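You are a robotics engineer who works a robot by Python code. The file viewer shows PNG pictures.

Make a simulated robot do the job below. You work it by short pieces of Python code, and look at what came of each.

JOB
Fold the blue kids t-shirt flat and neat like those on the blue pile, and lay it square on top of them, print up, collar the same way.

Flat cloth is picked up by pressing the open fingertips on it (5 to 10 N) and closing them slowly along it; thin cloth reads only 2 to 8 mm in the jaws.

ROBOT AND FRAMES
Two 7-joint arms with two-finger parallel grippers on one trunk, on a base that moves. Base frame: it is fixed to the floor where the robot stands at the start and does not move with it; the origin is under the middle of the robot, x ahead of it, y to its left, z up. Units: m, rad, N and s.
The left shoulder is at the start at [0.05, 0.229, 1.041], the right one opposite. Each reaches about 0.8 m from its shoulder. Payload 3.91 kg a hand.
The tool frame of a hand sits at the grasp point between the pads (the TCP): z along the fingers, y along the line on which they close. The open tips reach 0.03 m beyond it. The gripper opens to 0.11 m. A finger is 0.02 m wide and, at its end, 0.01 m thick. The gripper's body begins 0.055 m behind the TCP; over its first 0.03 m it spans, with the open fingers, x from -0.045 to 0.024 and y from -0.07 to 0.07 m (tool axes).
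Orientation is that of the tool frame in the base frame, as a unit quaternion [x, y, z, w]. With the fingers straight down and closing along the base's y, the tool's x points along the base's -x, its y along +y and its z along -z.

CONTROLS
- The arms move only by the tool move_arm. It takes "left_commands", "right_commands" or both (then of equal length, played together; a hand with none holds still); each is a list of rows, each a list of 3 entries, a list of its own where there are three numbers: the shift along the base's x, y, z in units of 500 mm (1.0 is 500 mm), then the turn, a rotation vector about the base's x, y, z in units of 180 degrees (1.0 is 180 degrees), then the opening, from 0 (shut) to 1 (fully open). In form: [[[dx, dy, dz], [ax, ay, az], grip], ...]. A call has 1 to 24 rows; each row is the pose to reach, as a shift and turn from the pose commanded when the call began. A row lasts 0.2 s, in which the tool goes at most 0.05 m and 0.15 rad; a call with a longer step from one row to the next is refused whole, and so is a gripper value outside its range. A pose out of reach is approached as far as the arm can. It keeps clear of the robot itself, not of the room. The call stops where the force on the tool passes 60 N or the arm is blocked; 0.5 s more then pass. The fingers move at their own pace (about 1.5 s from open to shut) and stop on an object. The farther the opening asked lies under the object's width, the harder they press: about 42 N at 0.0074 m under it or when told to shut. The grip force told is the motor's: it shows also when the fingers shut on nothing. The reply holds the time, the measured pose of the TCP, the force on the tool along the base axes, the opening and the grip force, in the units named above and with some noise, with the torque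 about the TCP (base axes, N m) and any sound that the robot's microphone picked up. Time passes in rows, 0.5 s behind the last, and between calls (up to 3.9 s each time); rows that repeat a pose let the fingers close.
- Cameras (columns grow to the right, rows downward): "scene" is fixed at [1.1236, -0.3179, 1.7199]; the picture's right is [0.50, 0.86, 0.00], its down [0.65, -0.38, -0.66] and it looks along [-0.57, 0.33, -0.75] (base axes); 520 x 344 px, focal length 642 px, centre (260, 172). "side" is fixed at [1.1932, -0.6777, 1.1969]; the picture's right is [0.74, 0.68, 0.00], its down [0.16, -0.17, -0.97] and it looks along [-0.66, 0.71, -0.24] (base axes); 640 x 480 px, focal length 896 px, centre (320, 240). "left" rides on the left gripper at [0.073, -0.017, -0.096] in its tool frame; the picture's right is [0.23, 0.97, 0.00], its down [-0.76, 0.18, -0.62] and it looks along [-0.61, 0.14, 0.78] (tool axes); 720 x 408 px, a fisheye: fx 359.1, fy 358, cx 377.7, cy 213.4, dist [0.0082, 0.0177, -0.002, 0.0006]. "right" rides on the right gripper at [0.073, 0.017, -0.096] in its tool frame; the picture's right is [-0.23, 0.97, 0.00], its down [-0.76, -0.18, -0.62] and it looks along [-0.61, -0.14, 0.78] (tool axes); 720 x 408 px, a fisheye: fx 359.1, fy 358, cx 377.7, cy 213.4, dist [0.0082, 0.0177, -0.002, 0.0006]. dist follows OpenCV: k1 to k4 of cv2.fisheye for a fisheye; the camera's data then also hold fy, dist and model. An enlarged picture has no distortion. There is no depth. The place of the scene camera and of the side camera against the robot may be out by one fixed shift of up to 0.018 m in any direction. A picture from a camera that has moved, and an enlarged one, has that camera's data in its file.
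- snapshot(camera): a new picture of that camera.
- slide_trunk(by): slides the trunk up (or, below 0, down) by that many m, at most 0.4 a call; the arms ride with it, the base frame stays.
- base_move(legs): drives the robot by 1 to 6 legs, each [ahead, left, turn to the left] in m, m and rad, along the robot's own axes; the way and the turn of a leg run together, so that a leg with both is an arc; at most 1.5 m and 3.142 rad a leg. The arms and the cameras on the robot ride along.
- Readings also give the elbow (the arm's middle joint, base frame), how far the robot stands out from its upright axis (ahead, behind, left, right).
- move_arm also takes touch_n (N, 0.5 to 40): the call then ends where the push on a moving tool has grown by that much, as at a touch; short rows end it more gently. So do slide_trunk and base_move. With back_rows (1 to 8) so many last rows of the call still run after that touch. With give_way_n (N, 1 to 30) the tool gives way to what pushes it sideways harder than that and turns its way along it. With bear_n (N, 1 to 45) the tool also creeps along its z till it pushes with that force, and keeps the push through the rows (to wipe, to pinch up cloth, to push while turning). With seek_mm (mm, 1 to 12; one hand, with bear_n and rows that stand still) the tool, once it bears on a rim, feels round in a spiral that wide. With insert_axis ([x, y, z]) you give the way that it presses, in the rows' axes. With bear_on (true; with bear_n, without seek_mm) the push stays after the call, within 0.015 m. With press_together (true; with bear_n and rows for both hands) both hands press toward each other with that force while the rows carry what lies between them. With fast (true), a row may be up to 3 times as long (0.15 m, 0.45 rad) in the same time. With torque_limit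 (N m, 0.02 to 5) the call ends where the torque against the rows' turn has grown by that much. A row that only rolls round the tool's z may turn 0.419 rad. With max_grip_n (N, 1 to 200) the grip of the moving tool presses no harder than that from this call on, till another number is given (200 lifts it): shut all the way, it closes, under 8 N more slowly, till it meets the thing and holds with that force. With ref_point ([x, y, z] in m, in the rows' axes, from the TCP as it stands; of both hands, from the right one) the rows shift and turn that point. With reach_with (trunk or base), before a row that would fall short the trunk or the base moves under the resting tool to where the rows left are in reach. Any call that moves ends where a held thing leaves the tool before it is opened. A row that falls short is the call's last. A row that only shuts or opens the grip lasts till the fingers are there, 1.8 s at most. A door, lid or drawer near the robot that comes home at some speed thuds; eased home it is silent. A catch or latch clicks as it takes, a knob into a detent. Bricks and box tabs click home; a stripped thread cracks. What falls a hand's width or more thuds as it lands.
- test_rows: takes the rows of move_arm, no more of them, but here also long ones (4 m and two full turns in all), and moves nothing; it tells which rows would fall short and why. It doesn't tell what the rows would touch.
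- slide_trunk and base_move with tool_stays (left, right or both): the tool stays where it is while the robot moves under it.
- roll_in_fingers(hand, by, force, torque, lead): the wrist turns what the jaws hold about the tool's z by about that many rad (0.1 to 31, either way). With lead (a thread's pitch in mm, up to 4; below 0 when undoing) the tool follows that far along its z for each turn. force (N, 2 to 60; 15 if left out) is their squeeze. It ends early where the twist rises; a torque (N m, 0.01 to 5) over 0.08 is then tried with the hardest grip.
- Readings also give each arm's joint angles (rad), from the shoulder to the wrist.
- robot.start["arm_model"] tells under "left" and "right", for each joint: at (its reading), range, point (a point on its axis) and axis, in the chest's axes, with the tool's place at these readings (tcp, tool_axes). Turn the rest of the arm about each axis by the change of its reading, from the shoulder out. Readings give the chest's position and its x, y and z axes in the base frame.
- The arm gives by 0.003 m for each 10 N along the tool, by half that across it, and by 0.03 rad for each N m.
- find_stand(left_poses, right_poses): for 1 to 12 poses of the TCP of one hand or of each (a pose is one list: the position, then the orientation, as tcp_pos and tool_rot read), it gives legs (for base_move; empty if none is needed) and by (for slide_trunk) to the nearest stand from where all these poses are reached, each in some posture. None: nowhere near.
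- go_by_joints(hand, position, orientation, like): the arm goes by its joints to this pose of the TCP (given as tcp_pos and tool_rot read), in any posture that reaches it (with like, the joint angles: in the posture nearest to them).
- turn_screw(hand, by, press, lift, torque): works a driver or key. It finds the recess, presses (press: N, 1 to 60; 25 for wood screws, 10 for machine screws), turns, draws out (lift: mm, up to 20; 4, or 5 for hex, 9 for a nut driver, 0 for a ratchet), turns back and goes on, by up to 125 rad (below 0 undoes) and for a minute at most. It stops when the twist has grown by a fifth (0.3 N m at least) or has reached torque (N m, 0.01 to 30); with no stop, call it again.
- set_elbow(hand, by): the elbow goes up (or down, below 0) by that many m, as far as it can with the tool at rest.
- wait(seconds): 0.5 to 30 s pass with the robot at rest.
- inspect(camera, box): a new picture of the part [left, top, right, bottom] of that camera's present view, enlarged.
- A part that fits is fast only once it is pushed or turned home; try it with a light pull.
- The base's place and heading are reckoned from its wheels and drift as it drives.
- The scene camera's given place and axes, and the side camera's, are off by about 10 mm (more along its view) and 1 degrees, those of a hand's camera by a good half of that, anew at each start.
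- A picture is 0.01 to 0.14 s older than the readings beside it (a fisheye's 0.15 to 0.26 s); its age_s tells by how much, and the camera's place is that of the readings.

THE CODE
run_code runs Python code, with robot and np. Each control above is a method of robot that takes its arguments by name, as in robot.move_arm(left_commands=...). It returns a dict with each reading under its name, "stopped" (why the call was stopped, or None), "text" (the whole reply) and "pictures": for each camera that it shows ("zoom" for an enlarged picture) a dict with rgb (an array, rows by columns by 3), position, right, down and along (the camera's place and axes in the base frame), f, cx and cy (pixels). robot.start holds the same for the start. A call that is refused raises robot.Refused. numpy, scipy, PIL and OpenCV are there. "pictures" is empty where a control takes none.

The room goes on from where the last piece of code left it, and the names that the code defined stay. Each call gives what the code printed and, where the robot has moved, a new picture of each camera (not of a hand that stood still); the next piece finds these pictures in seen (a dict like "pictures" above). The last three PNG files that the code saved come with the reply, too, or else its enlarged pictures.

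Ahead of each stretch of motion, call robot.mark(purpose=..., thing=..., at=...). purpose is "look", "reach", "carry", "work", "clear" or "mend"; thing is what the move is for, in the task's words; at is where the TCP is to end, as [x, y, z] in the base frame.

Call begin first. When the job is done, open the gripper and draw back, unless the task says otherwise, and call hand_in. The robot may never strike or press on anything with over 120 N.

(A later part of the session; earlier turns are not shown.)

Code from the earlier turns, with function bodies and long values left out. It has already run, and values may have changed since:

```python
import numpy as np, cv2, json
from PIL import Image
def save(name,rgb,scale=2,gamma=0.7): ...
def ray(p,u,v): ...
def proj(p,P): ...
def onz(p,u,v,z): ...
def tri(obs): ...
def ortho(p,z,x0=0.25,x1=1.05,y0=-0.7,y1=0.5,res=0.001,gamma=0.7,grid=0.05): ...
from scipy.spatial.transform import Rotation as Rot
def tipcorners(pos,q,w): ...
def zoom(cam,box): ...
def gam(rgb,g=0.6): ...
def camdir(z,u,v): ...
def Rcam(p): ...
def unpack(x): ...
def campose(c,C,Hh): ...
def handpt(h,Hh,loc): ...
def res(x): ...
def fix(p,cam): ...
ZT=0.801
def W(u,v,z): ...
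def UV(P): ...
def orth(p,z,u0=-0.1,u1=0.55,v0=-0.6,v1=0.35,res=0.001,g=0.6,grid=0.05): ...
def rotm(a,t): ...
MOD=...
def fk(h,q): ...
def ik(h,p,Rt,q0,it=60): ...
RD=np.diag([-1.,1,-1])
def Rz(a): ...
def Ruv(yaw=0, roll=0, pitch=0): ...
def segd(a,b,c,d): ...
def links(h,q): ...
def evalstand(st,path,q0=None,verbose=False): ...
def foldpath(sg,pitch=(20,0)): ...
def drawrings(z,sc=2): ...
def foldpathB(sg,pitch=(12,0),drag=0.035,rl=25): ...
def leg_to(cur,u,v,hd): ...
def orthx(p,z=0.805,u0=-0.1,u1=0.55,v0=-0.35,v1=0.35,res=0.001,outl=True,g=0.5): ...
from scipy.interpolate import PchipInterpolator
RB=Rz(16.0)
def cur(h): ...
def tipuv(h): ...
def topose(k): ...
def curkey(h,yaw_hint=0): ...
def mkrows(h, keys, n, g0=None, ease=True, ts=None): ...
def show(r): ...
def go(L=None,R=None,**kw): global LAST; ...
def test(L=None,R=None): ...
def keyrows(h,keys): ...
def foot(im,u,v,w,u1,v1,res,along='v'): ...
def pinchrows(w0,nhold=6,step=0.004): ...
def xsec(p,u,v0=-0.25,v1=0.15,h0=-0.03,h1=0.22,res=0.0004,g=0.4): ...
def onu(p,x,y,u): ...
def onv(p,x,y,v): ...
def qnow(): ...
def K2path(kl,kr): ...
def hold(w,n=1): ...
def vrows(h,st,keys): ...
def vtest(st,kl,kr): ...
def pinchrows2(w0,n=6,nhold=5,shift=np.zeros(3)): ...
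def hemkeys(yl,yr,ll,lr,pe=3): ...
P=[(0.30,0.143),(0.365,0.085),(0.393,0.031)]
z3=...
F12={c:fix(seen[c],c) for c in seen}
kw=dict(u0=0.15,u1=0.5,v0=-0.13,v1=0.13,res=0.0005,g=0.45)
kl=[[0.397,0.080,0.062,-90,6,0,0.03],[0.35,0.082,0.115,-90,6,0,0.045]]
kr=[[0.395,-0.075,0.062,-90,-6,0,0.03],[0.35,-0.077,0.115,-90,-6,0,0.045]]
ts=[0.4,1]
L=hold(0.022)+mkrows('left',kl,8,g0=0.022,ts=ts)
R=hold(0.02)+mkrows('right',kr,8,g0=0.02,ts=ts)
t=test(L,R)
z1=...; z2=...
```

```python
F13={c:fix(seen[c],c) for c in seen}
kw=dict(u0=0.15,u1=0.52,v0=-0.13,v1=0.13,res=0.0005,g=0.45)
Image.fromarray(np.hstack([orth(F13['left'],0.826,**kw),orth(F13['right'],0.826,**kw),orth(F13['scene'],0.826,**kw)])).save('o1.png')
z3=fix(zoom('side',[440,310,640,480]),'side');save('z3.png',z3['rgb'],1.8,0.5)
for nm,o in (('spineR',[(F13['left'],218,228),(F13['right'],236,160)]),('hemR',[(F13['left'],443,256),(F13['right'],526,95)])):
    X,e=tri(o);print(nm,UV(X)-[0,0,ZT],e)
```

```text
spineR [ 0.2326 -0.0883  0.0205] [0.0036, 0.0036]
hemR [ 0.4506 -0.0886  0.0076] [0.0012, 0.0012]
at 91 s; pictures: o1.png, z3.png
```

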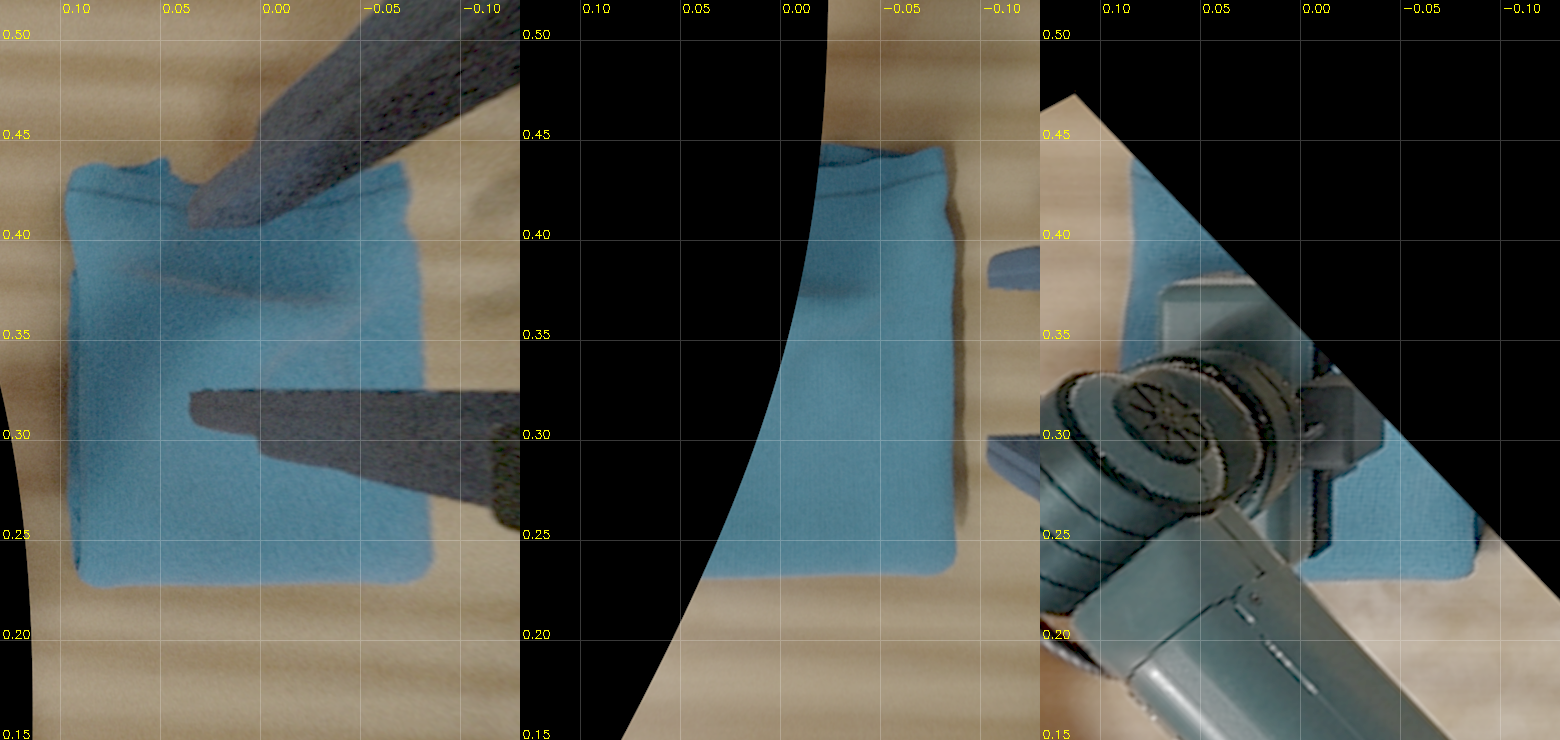

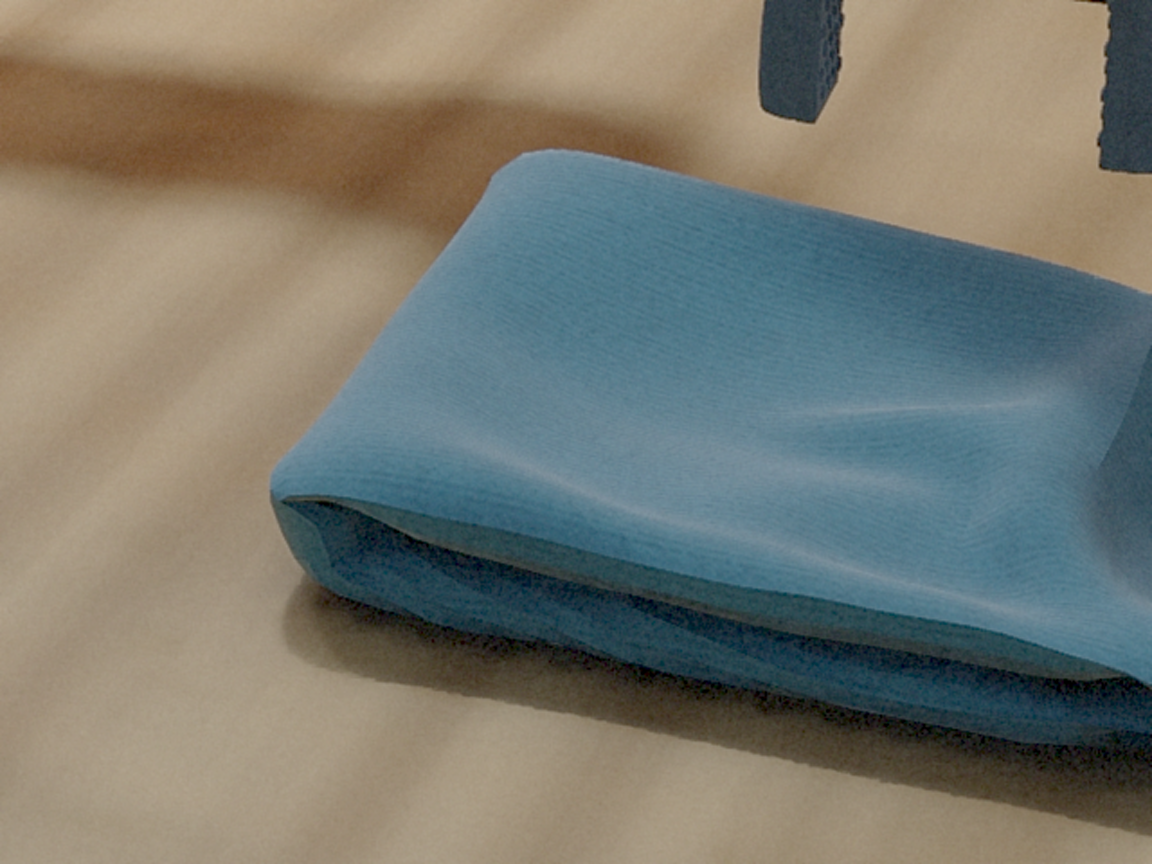

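```python
DH=0.0735;LEAN=6.0
def pairpose(h,k):
    cu,cv,hh,phi,rho=k[:5];s=1 if h=='left' else -1
    R=Rz(phi)@rotm(np.array([0,1.,0]),np.radians(rho))@Ruv(-90,s*LEAN,0)
    tip=np.array([cu,cv,ZT+hh])+Rz(phi)@np.array([0,s*DH,0]);return tip,R
def pairworld(h,k):
    tip,R=pairpose(h,k);R=RB@R;return W(*tip)-0.03*R[:,2],R
def pair2keys(ks):
    out={}
    for h in ('left','right'):
        o=[]
        for k in ks:
            tip,R=pairpose(h,k);a=Rot.from_matrix(R@RD).as_euler('XYZ',degrees=True);o.append([tip[0],tip[1],tip[2]-ZT,a[2],-a[0],-a[1]])
        out[h]=o
    return out['left'],out['right']
lay=[[0.112,-0.53,0.28,90,30],[0.112,-0.52,0.225,90,32],[0.112,-0.44,0.20,90,38],[0.112,-0.37,0.14,90,44],[0.112,-0.285,0.085,90,50],[0.112,-0.245,0.115,90,50]]
kl,kr=pair2keys(lay)
for hd in (15,25,35,45):
    for v in (-0.30,-0.35,-0.40,-0.45,-0.5):
      for zc in (1.04,1.10):
        w=evalstand((-0.262,v,hd,zc),K2path(kl,kr),{h:MOD[h]['at'] for h in MOD})[0]
        if w[0]<0.03: print(hd,v,zc,w)
```

```text
15 -0.3 1.04 [0.022 0.924 0.03  0.129 0.278]
15 -0.3 1.1 [0.013 0.914 0.03  0.139 0.274]
25 -0.35 1.04 [0.028 0.914 0.03  0.136 0.271]
25 -0.35 1.1 [0.016 0.904 0.03  0.133 0.267]
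35 -0.4 1.1 [0.02  0.887 0.03  0.13  0.263]
at 91 s; pictures: none, as the robot has not moved
```

```python
evalstand((-0.262,-0.35,25,1.07),K2path(kl,kr),{h:MOD[h]['at'] for h in MOD},verbose=True)
for lay in ([[0.112,-0.52,0.27,90,42],[0.112,-0.515,0.225,90,42],[0.112,-0.44,0.20,90,44],[0.112,-0.37,0.14,90,46],[0.112,-0.285,0.085,90,48],[0.112,-0.255,0.115,90,46]],):
    kl,kr=pair2keys(lay)
    for hd in (10,20,30):
        for dv in (-0.03,0,0.03):
          v=-0.25-0.0047*hd+dv
          for zc in (1.04,1.12):
            w=evalstand((-0.262,v,hd,zc),K2path(kl,kr),{h:MOD[h]['at'] for h in MOD})[0]
            print(hd,round(v,3),zc,w)
```

```text
[ 2.15 -0.33 -1.33  1.43  2.08 -1.14  1.45] [ 2.76  0.77 -2.48  1.84 -0.98  1.98 -2.04] 0.134 0.269
[ 1.98 -0.29 -1.39  1.59  1.89 -1.06  1.54] [ 2.55  0.84 -2.33  1.93 -1.08  1.98 -1.89] 0.139 0.27
[ 1.78  0.   -1.39  1.89  1.77 -1.01  1.53] [ 2.31  0.57 -2.21  1.78 -1.02  1.97 -1.74] 0.166 0.281
[ 1.51  0.28 -1.42  2.08  1.64 -0.94  1.38] [ 2.1   0.29 -2.21  1.58 -1.01  1.93 -1.67] 0.166 0.294
[ 1.22  0.6  -1.35  2.13  1.71 -0.93  0.99] [ 1.87 -0.05 -2.26  1.15 -1.    1.98 -1.72] 0.166 0.32
[ 1.19  0.68 -1.2   2.12  1.83 -1.06  0.91] [ 1.92 -0.23 -2.39  0.92 -0.85  1.98 -1.86] 0.168 0.339
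10 -0.327 1.04 [0.057 0.691 0.03  0.133 0.281]
10 -0.327 1.12 [0.037 0.674 0.03  0.159 0.279]
10 -0.297 1.04 [0.016 0.911 0.03  0.13  0.278]
10 -0.297 1.12 [0.006 0.897 0.03  0.156 0.278]
10 -0.267 1.04 [0.006 1.081 0.03  0.125 0.279]
10 -0.267 1.12 [0.001 1.069 0.03  0.15  0.279]
20 -0.374 1.04 [0.045 0.681 0.03  0.149 0.281]
20 -0.374 1.12 [0.024 0.67  0.03  0.166 0.276]
20 -0.344 1.04 [0.019 0.926 0.03  0.145 0.278]
20 -0.344 1.12 [0.007 0.913 0.03  0.153 0.274]
20 -0.314 1.04 [0.02  1.106 0.03  0.133 0.276]
20 -0.314 1.12 [0.003 1.094 0.03  0.14  0.271]
30 -0.421 1.04 [0.05  0.676 0.03  0.159 0.284]
30 -0.421 1.12 [0.027 0.667 0.03  0.166 0.281]
30 -0.391 1.04 [0.039 0.934 0.03  0.147 0.279]
30 -0.391 1.12 [0.007 0.922 0.03  0.15  0.274]
30 -0.361 1.04 [0.058 1.122 0.03  0.132 0.272]
30 -0.361 1.12 [0.006 1.11  0.03  0.133 0.268]
at 91 s; pictures: none, as the robot has not moved
```

```python
LN={'left':11.0,'right':0.0}
def pairpose(h,k):
    cu,cv,hh,phi,rho=k[:5];s=1 if h=='left' else -1
    R=Rz(phi)@rotm(np.array([0,1.,0]),np.radians(rho))@Ruv(-90,LN[h],0)
    tip=np.array([cu,cv,ZT+hh])+Rz(phi)@np.array([0,s*DH,0]);return tip,R
lay=[[0.112,-0.52,0.27,90,34],[0.112,-0.515,0.225,90,36],[0.112,-0.44,0.20,90,40],[0.112,-0.37,0.14,90,44],[0.112,-0.285,0.085,90,48],[0.112,-0.255,0.115,90,44]]
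kl,kr=pair2keys(lay)
for hd in (0,10,20,30):
    for dv in (-0.03,0,0.03):
      v=-0.25-0.0047*hd+dv
      for zc in (1.04,1.12):
        w=evalstand((-0.262,v,hd,zc),K2path(kl,kr),{h:MOD[h]['at'] for h in MOD})[0]
        print(hd,round(v,3),zc,w, vtest((-0.262,v,hd),[[*k[:2],k[2]-(zc-1.04),*k[3:]] for k in kl],[[*k[:2],k[2]-(zc-1.04),*k[3:]] for k in kr])[:130] if w[0]<0.01 else '')
```

```text
0 -0.28 1.04 [0.036 0.879 0.03  0.12  0.261] 
0 -0.28 1.12 [0.027 0.87  0.03  0.142 0.26 ] 
0 -0.25 1.04 [0.015 1.044 0.03  0.114 0.26 ] 
0 -0.25 1.12 [0.01  1.037 0.03  0.137 0.261] 
0 -0.22 1.04 [0.    1.183 0.03  0.106 0.259] every row is in reach
0 -0.22 1.12 [0.    1.178 0.056 0.129 0.259] every row is in reach
10 -0.327 1.04 [0.014 0.871 0.03  0.139 0.261] 
10 -0.327 1.12 [0.003 0.865 0.03  0.158 0.26 ] every row is in reach
10 -0.297 1.04 [0.003 1.057 0.03  0.134 0.26 ] every row is in reach
10 -0.297 1.12 [0.    1.051 0.056 0.154 0.259] left hand would fall short: row 2 (row 2: the arm would meet the other arm; short by 0.017 m and 0.017 rad; another posture of the
10 -0.267 1.04 [0.003 1.209 0.03  0.127 0.262] every row is in reach
10 -0.267 1.12 [0.    1.203 0.043 0.145 0.261] left hand would fall short: row 2, 3, 4 (row 2: the arm would meet the other arm; short by 0.03 m and 0.017 rad; another posture o
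20 -0.374 1.04 [0.016 0.862 0.03  0.153 0.264] 
20 -0.374 1.12 [0.005 0.856 0.03  0.164 0.258] left hand would fall short: row 3, 4, 5 (row 3: the arm would meet the robot's body; short by 0.08 m and 0.07 rad; another posture
20 -0.344 1.04 [0.006 1.061 0.03  0.148 0.263] every row is in reach
20 -0.344 1.12 [0.001 1.055 0.03  0.148 0.256] left hand would fall short: row 1, 2, 3, 4, 5 (row 1: the arm would meet the other arm; short by 0.003 m and 0.017 rad; another po
20 -0.314 1.04 [0.007 1.223 0.03  0.135 0.26 ] every row is in reach
20 -0.314 1.12 [0.003 1.217 0.03  0.135 0.255] left hand would fall short: row 1, 2, 3, 4 (row 1: the arm would meet the other arm; short by 0.022 m and 0.052 rad; another postu
30 -0.421 1.04 [0.02  0.85  0.03  0.164 0.266] 
30 -0.421 1.12 [0.007 0.844 0.03  0.163 0.259] left hand would fall short: row 1, 2 (row 1: the arm would meet the robot's body; short by 0.004 m and 0.017 rad; another posture 
30 -0.391 1.04 [0.01  1.06  0.03  0.148 0.261] 
30 -0.391 1.12 [0.004 1.054 0.03  0.144 0.254] left hand would fall short: row 2, 3, 4, 5 (row 2: the arm would meet the other arm; short by 0.045 m and 0.035 rad; another postu
30 -0.361 1.04 [0.023 1.23  0.03  0.13  0.255] 
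30 -0.361 1.12 [0.008 1.224 0.03  0.126 0.249] left hand would fall short: row 1, 2, 3, 4, 5 (row 1: the arm would meet the other arm; short by 0.03 m and 0.07 rad; another post
at 91 s; pictures: scene, side
```

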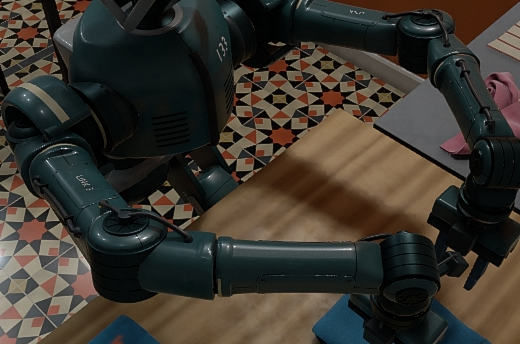

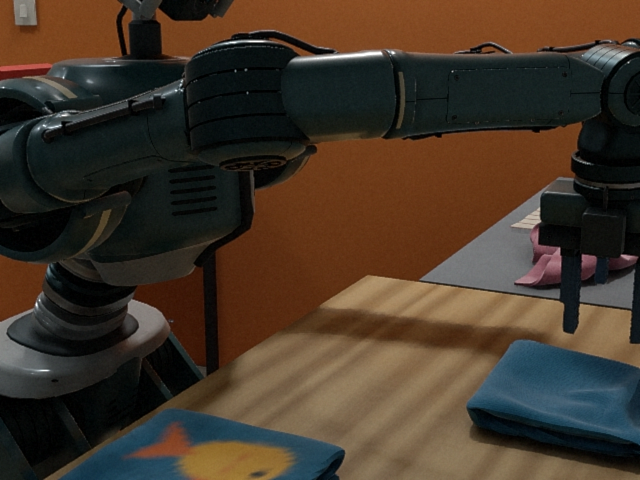

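```python
lay=[[0.112,-0.535,0.28,90,32],[0.112,-0.53,0.22,90,34],[0.112,-0.44,0.20,90,40],[0.112,-0.37,0.14,90,44],[0.112,-0.28,0.085,90,50],[0.112,-0.245,0.12,90,46]]
kl,kr=pair2keys(lay)
for u in (-0.30,-0.34):
  for hd in (5,15,25):
    for dv in (-0.03,0,0.03):
      v=-0.245+(u-0.0)*np.tan(np.radians(hd))*1.05+dv
      w=evalstand((u,v,hd,1.04),K2path(kl,kr),{h:MOD[h]['at'] for h in MOD})[0]
      print(u,hd,round(v,3),w, vtest((u,v,hd),kl,kr)[:110] if w[0]<0.03 else '')
```

```text
-0.3 5 -0.303 [0.094 0.501 0.03  0.111 0.298] 
-0.3 5 -0.273 [0.031 0.727 0.03  0.105 0.299] 
-0.3 5 -0.243 [0.014 0.923 0.03  0.094 0.292] left hand would fall short: row 1 (row 1: the arm would meet the robot's body; short by 0.011 m and 0.035 rad;
-0.3 15 -0.359 [0.103 0.321 0.03  0.131 0.296] 
-0.3 15 -0.329 [0.031 0.665 0.03  0.126 0.293] 
-0.3 15 -0.299 [0.011 0.9   0.03  0.119 0.284] every row is in reach
-0.3 25 -0.422 [0.082 0.392 0.03  0.148 0.296] 
-0.3 25 -0.392 [0.061 0.48  0.03  0.142 0.29 ] 
-0.3 25 -0.362 [0.022 0.809 0.03  0.14  0.283] every row is in reach
-0.34 5 -0.306 [0.144 0.195 0.03  0.096 0.326] 
-0.34 5 -0.276 [0.102 0.266 0.03  0.09  0.314] 
-0.34 5 -0.246 [0.027 0.572 0.03  0.081 0.304] left hand would fall short: row 1 (row 1: the arm would meet the robot's body; short by 0.013 m and 0.052 rad;
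-0.34 15 -0.371 [0.101 0.322 0.03  0.118 0.323] 
-0.34 15 -0.341 [0.092 0.197 0.03  0.114 0.312] 
-0.34 15 -0.311 [0.045 0.464 0.03  0.109 0.299] 
-0.34 25 -0.441 [0.097 0.365 0.03  0.137 0.327] 
-0.34 25 -0.411 [0.095 0.065 0.03  0.129 0.316] 
-0.34 25 -0.381 [0.081 0.065 0.03  0.116 0.303]
at 91 s; pictures: scene, side
```

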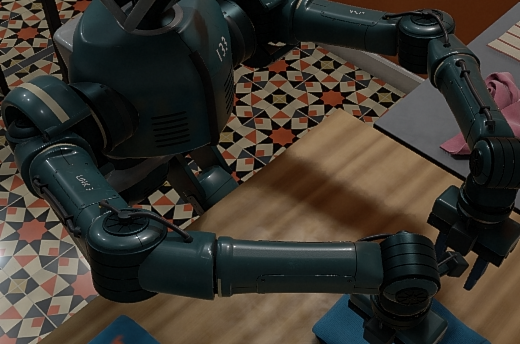

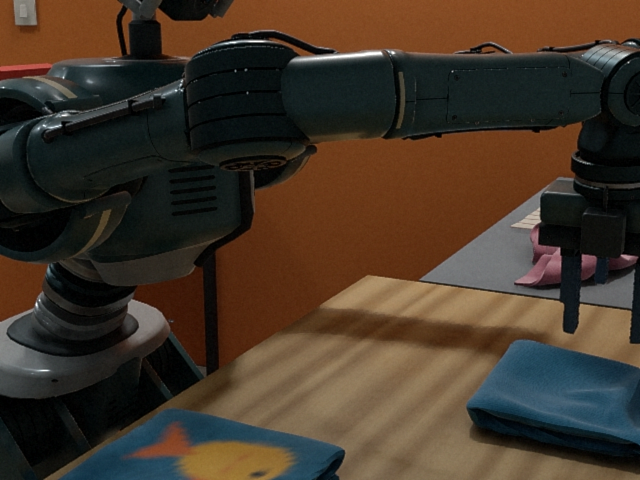

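```python
robot.mark(purpose='reach',thing='folded t-shirt, both ends of its fold',at=W(0.244,0.076,0.84).tolist())
kl=[[0.268,0.078,0.085,-90,10,0,0.046],[0.244,0.076,0.048,-90,11,0,0.046],[0.243,0.076,0.02,-90,11,0,0.046]]
kr=[[0.270,-0.073,0.085,-90,-1,0,0.046],[0.247,-0.071,0.048,-90,0,0,0.046],[0.246,-0.071,0.02,-90,0,0,0.046]]
ts=[0.45,0.75,1]
L=mkrows('left',kl,10,ts=ts);R=mkrows('right',kr,10,ts=ts)
t=test(L,R)
if 'every row is in reach' in t:
    r=go(L,R)
    z1=zoom('left',[280,70,500,260]);save('z1.png',z1['rgb'],1.1,0.35)
    z3=fix(zoom('side',[440,310,640,480]),'side');save('z3.png',z3['rgb'],1.6,0.5)
```

```text
every row is in reach
stopped None clock 93.6
left [  0.2437   0.0757   0.0196 -90.0931  10.988    0.0851] F [-0.1, -0.3, 0.5] w 0.0452 g 0.1 q [1.597, 0.541, -1.621, 1.672, 1.674, -1.358, -0.464]
right [  0.2466  -0.0702   0.0194 -89.7399  -0.0444  -0.3211] F [-0.3, 0.0, -0.1] w 0.0458 g 0.0 q [1.841, 0.408, -1.936, 1.62, -1.321, 1.312, -0.431]
chest [0.2911, -0.0375, 1.0415] [0.2888, -0.0374, 0.289]
["left joints allow a turn about the tool's z of: [2.443, -3.491]", "right joints allow a turn about the tool's z of: [3.665, -2.618]"]
at 94 s; pictures: scene, right, left, side, z1.png, z3.png
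```

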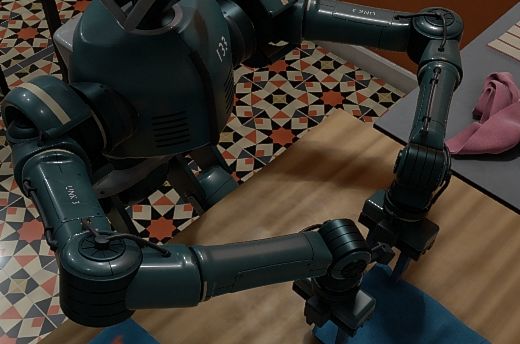

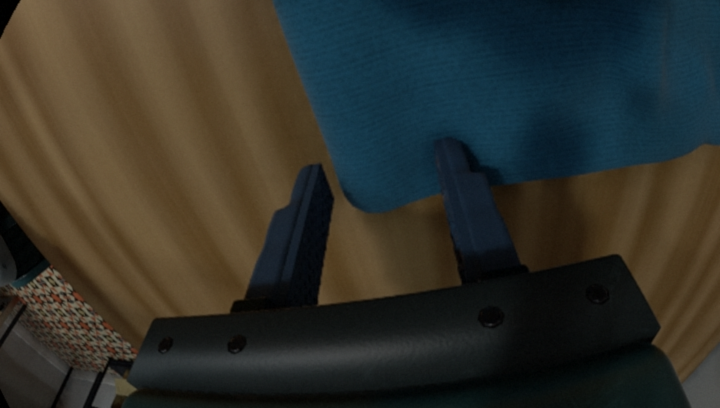

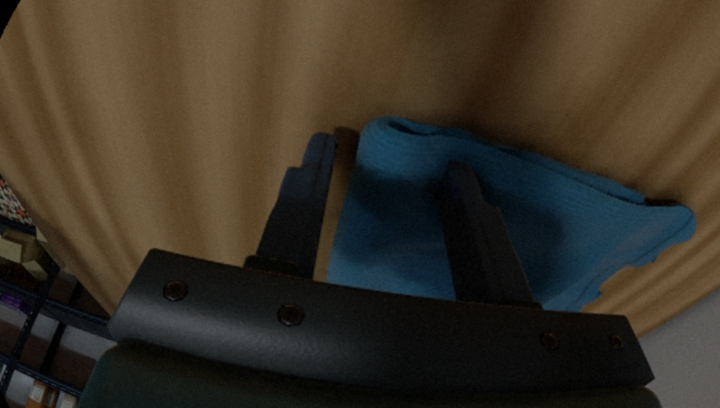

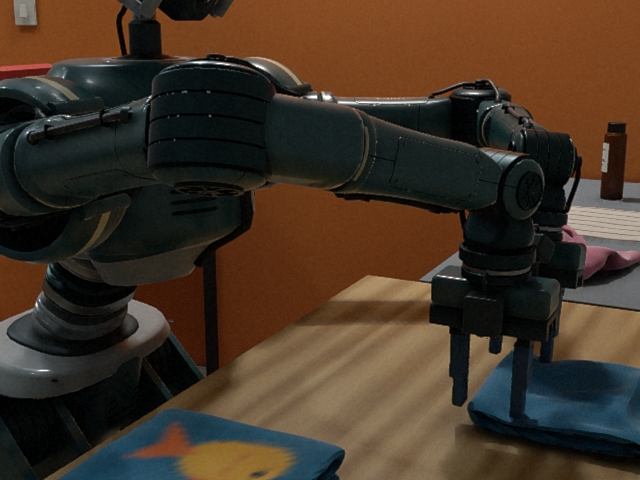

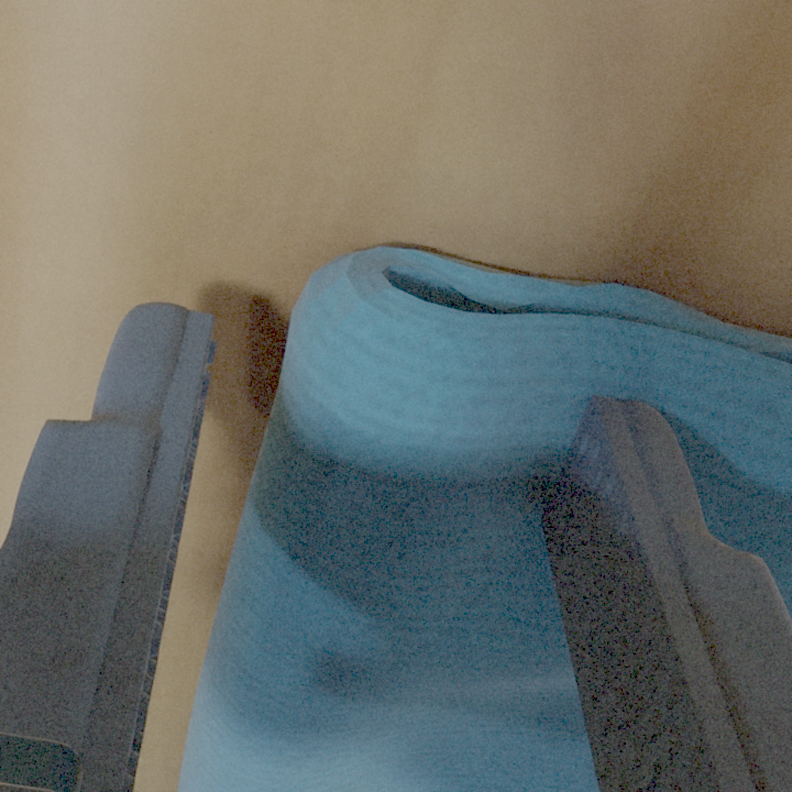

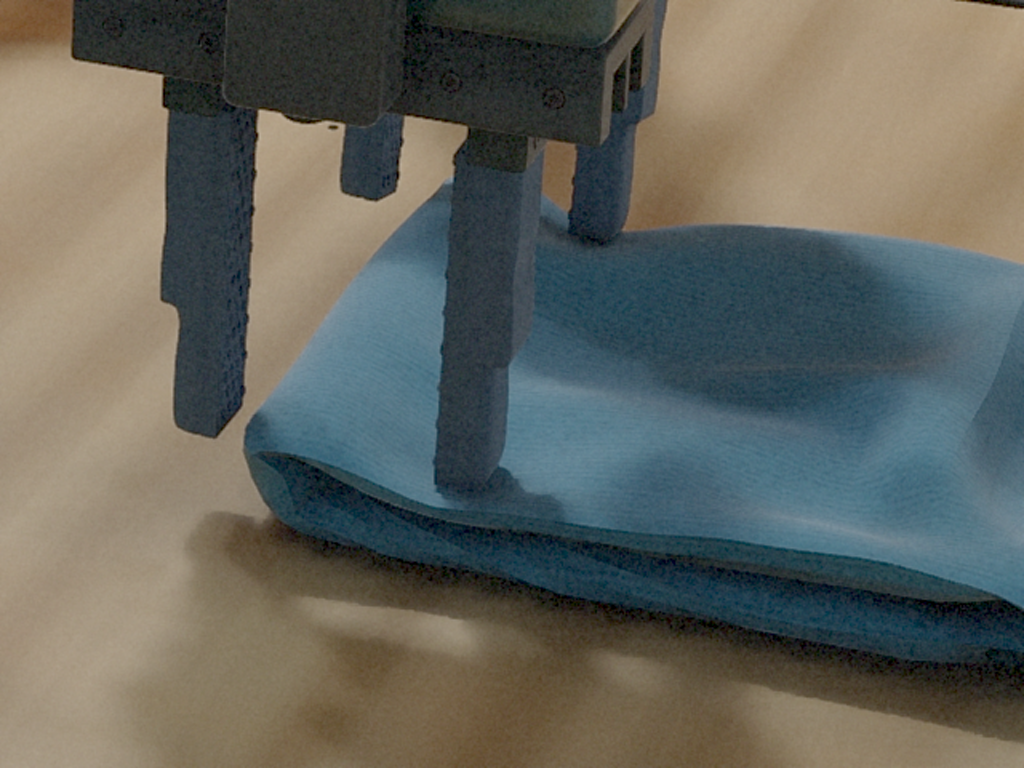

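```python
PR=pinchrows2(0.046,n=7,nhold=6)
r=go(PR,PR,bear_n=8)
z1=zoom('left',[320,70,500,240]);save('z1.png',z1['rgb'],1.1,0.35)
z2=zoom('right',[280,40,470,240]);save('z2.png',z2['rgb'],1.1,0.35)
z3=fix(zoom('side',[440,310,640,480]),'side');save('z3.png',z3['rgb'],1.6,0.5)
```

```text
stopped None clock 102.1
left [  0.2438   0.0726   0.0075 -90.0244  11.1081   0.3222] F [0.1, 1.0, 7.8] w 0.008 g 17.8 q [1.571, 0.531, -1.627, 1.667, 1.648, -1.34, -0.457]
right [  0.2464  -0.0698   0.0075 -89.5791  -0.4816   0.0659] F [-1.5, -0.3, 8.1] w 0.0076 g 21.2 q [1.817, 0.412, -1.943, 1.625, -1.349, 1.286, -0.426]
chest [0.2903, -0.0376, 1.0415] [0.2888, -0.0374, 0.289]
["left joints allow a turn about the tool's z of: [2.443, -3.491]", "right joints allow a turn about the tool's z of: [3.665, -2.618]"]
at 102 s; pictures: scene, right, left, side, z1.png, z2.png, z3.png
```

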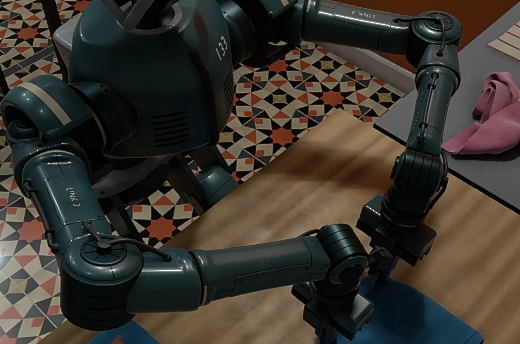

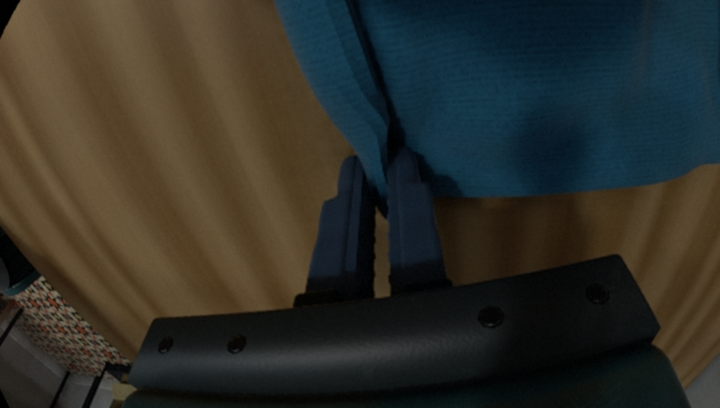

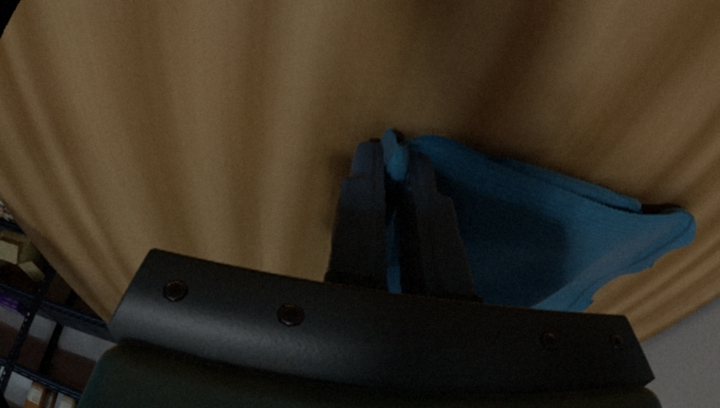

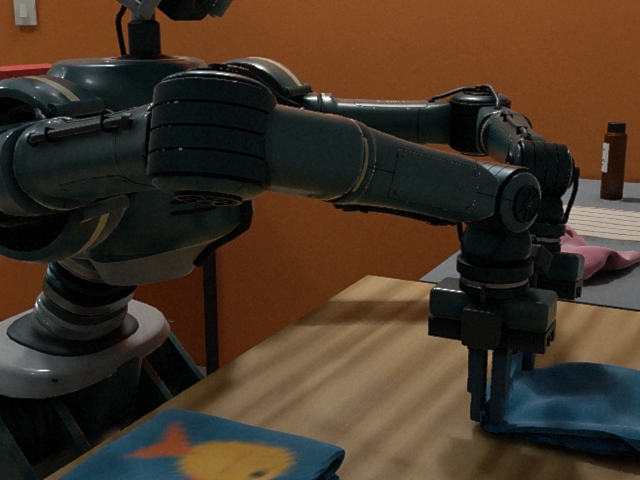

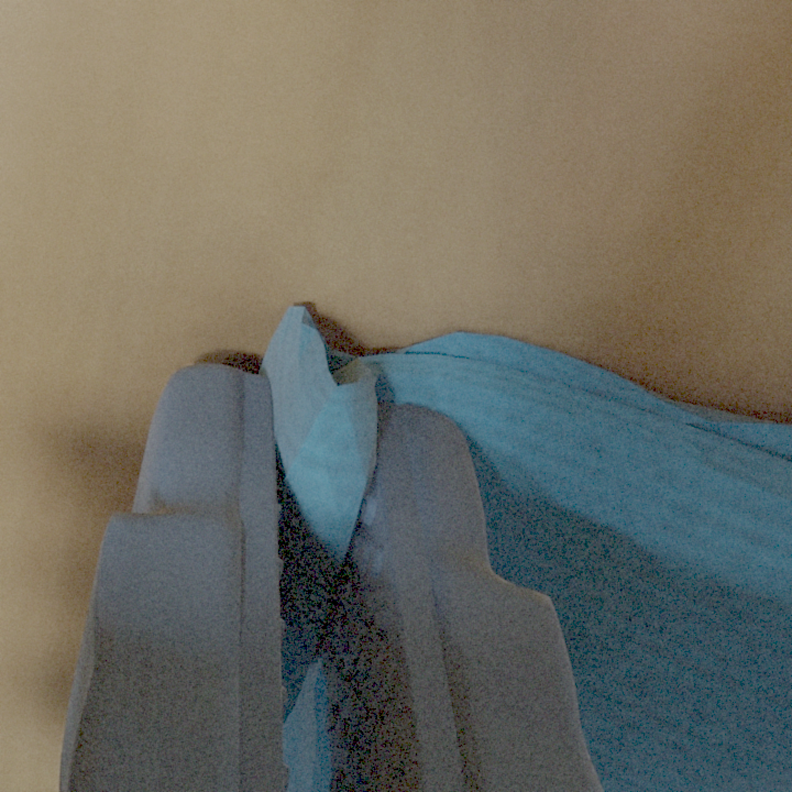

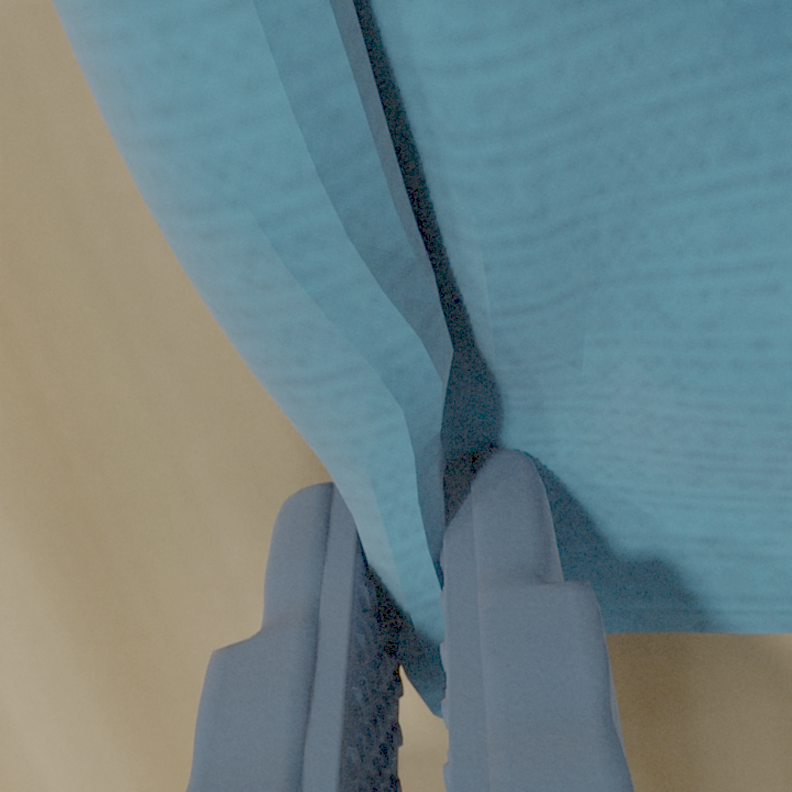

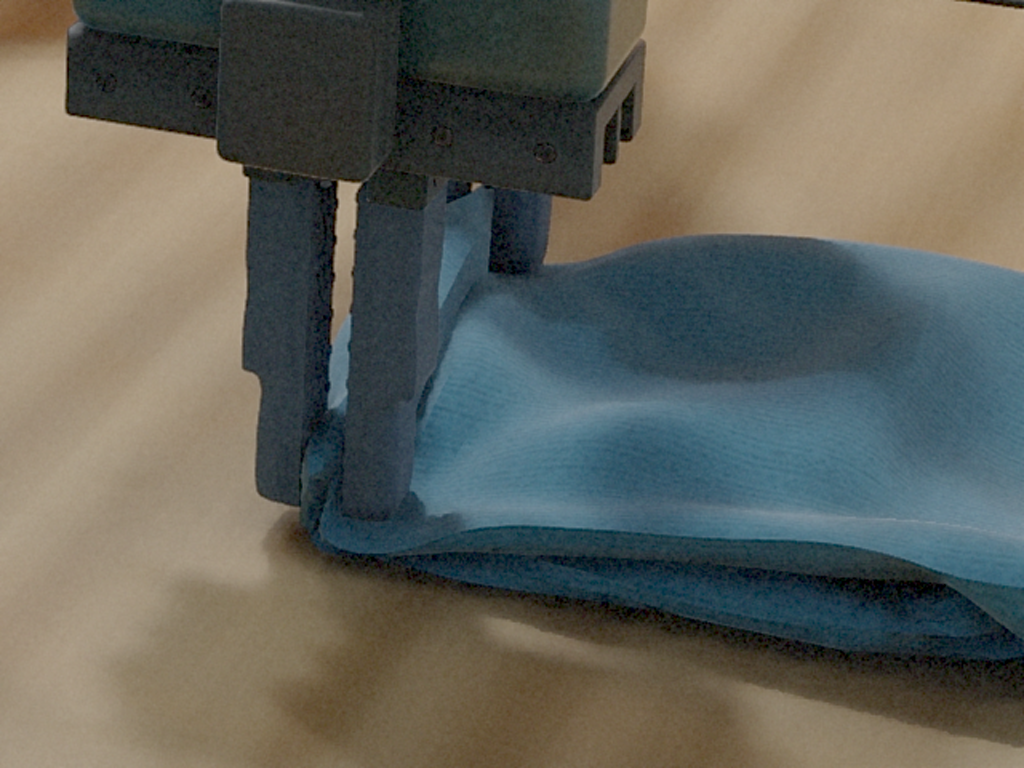

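```python
DH=0.0722
def pairrows(keys,n,k0,ts=None,ease=True,g=0.0):
    K=np.array([k0]+keys,float)
    tt=np.r_[0,ts] if ts is not None else np.linspace(0,1,len(K))
    f=PchipInterpolator(tt,K,axis=0);s=np.arange(1,n+1)/n
    if ease: s=0.4*s+0.6*(3*s**2-2*s**3)
    out={}
    for h in ('left','right'):
        p0,R0=cur(h);rows=[]
        for k in f(s):
            p,R=pairworld(h,k);rows.append([((p-p0)/0.5).tolist(),(Rot.from_matrix(R@R0.T).as_rotvec()/np.pi).tolist(),g])
        out[h]=rows
    return out['left'],out['right']
def pairnow():
    a,b=tipuv('left'),tipuv('right');c=(a+b)/2;d=a-b;phi=np.degrees(np.arctan2(-d[0],d[1]))
    z=Rz(-phi)@RB.T@(-cur('right')[1][:,2]);return [c[0],c[1],c[2]-ZT,phi,np.degrees(np.arctan2(z[0],z[2]))]
print(pairnow())
keys=[[0.256,0.001,0.08,1,0],[0.275,-0.002,0.175,2,0],[0.255,-0.02,0.255,10,4]]
L,R=pairrows(keys,14,pairnow(),ts=[0.3,0.67,1])
t=test(L,R)
if 'every row is in reach' in t:
    robot.mark(purpose='carry',thing='folded t-shirt, onto the blue pile',at=W(0.112,-0.27,0.90).tolist())
    r=go(L,R)
    z3=fix(zoom('side',[400,120,640,440]),'side');save('z3.png',z3['rgb'],2,0.5)
```

```text
[np.float64(0.2450951414941812), np.float64(0.0014188639587985677), np.float64(0.0074817926789553235), np.float64(1.0333077716054404), np.float64(-0.07455648367347019)]
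every row is in reach
stopped None clock 105.7
left [  0.2419   0.0518   0.251  -79.6122  11.4222  -2.5191] F [0.2, -0.9, 0.0] w 0.0076 g 15.3 q [1.963, 0.356, -1.422, 1.323, 2.016, -1.773, -0.314]
right [  0.2679  -0.0916   0.2509 -80.023    1.3214  -4.2093] F [-0.8, 0.8, -0.5] w 0.0074 g 19.9 q [2.119, 0.314, -1.719, 1.164, -1.056, 1.862, -0.855]
chest [0.2913, -0.0371, 1.0408] [0.2888, -0.0374, 0.289]
["left joints allow a turn about the tool's z of: [2.618, -3.665]", "right joints allow a turn about the tool's z of: [4.189, -2.094]"]
at 106 s; pictures: scene, right, left, side, z3.png
```

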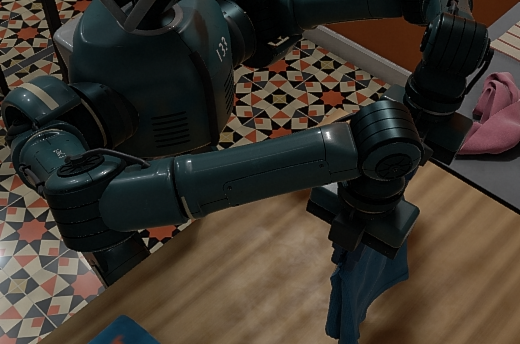

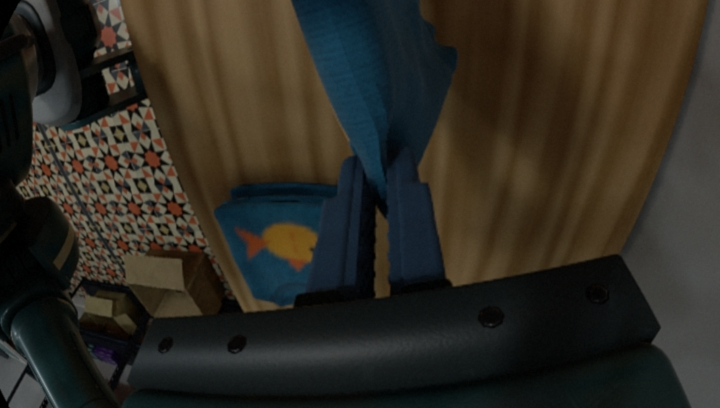

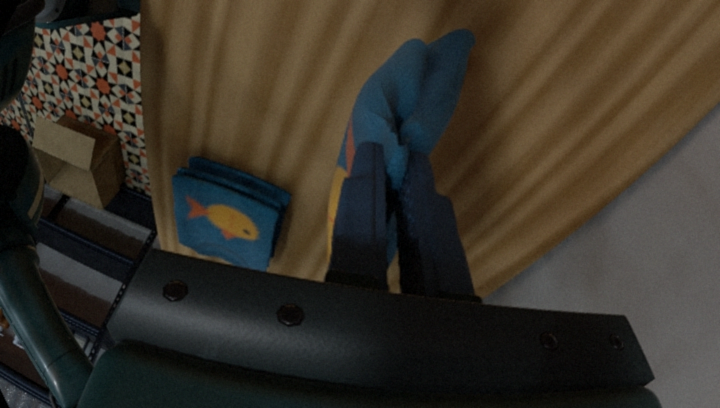

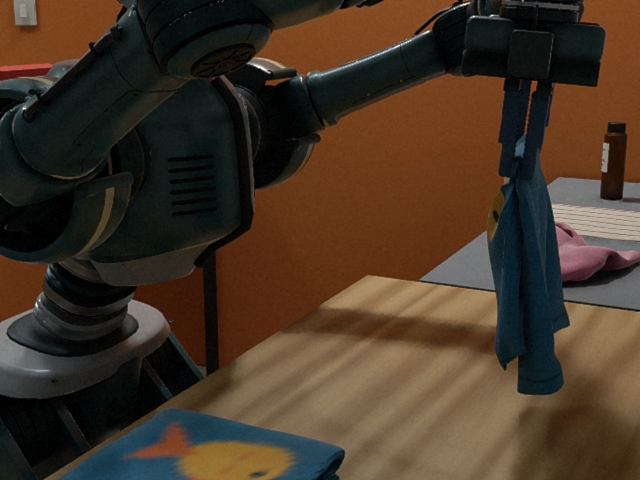

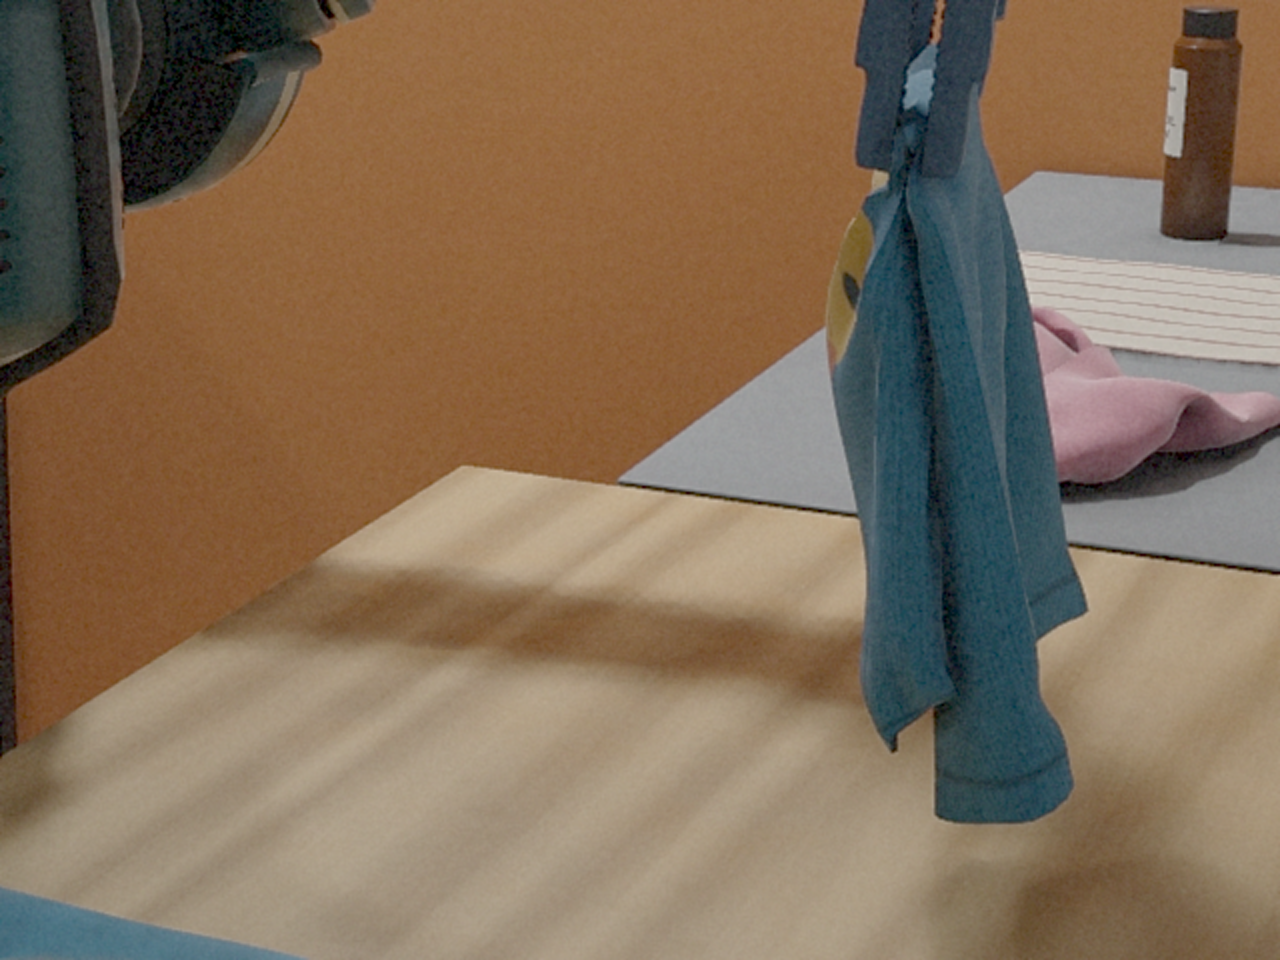

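```python
F14={c:fix(seen[c],c) for c in seen}
print('hem near',onv(z3,1000/2,822/2,-0.10),'hem far',onv(z3,1087/2,610/2,0.065),'neck',onv(z3,893/2,750/2,-0.072),'shoulder',onv(z3,955/2,695/2,-0.10),'tips',onv(z3,900/2,172/2,-0.10))
zl=fix(zoom('left',[160,140,300,280]),'left');zr=fix(zoom('right',[200,170,350,320]),'right')
kw=dict(u0=-0.03,u1=0.26,v0=-0.53,v1=-0.2,res=0.0005,g=0.5)
Image.fromarray(np.hstack([orth(zl,0.856,**kw),orth(zr,0.856,**kw)])).save('o1.png')
save('z1.png',zl['rgb'],1.2,0.45)
```

```text
hem near [ 0.3113 -0.1     0.0595] hem far [0.3033 0.065  0.0725] neck [ 0.2712 -0.072   0.0646] shoulder [ 0.2957 -0.1     0.0971] tips [ 0.2707 -0.1     0.2527]
at 107 s; pictures: o1.png, z1.png
```

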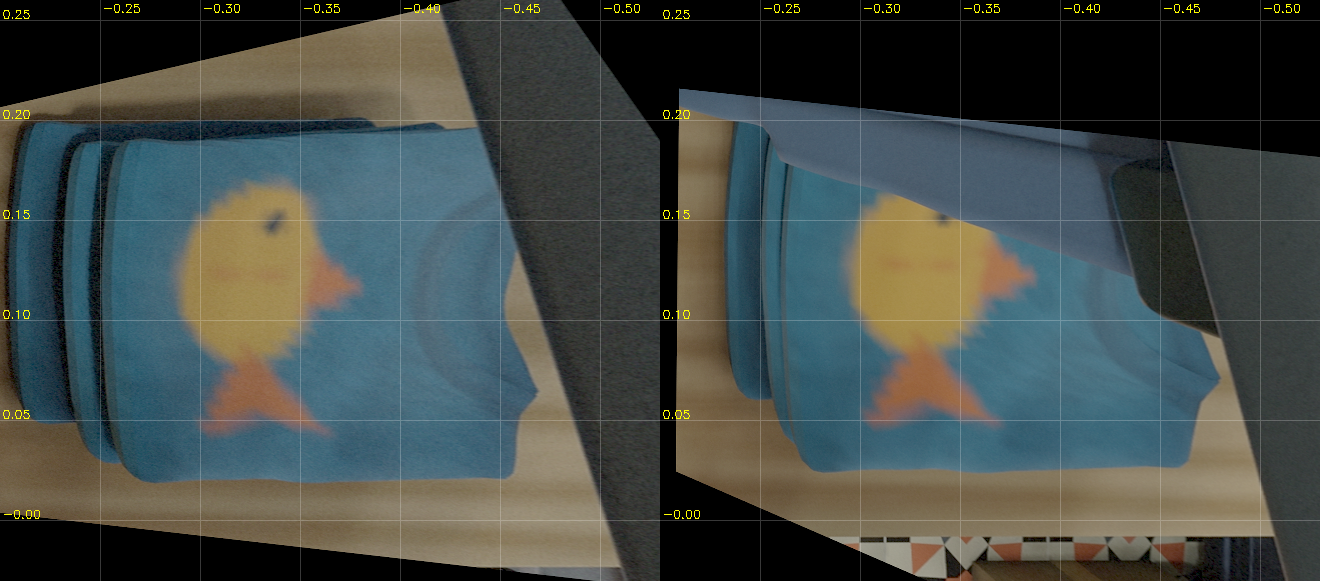

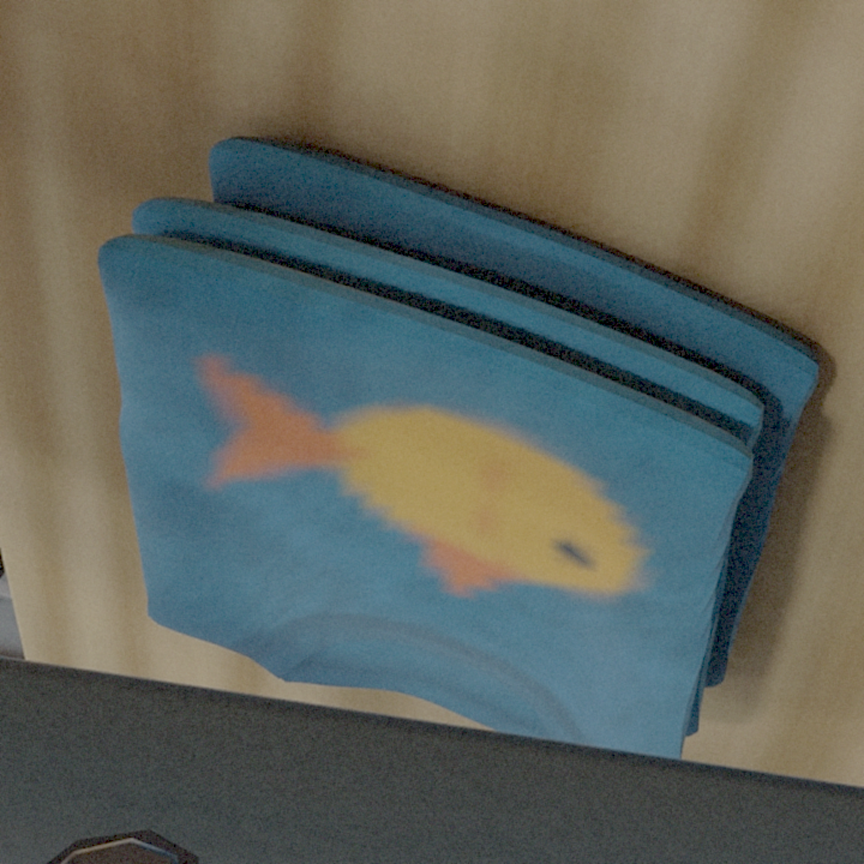

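```python
S4=(-0.275,-0.322,18)
keys=[[0.19,-0.11,0.28,42,18],[0.111,-0.213,0.285,74,34]]
L,R=pairrows(keys,16,pairnow(),ts=[0.5,1])
t=test(L,R)
lay=[[0.11,-0.48,0.275,91.5,34],[0.11,-0.53,0.235,91.5,36],[0.11,-0.45,0.205,91.5,40],[0.11,-0.37,0.14,91.5,44],[0.11,-0.28,0.085,91.5,50],[0.11,-0.245,0.12,91.5,46]]
kl,kr=pair2keys(lay);k1,k2=pair2keys(keys)
for st in (S4,(-0.275,-0.34,18),(-0.275,-0.30,18),(-0.265,-0.35,22)):
    print(st,robot.test_rows(left_commands=keyrows('left',k1)+vrows('left',st,kl),right_commands=keyrows('right',k2)+vrows('right',st,kr))['text'][:300])
```

```text
every row is in reach
(-0.275, -0.322, 18) every row is in reach
(-0.275, -0.34, 18) every row is in reach
(-0.275, -0.3, 18) every row is in reach
(-0.265, -0.35, 22) every row is in reach
at 107 s; pictures: scene, side
```

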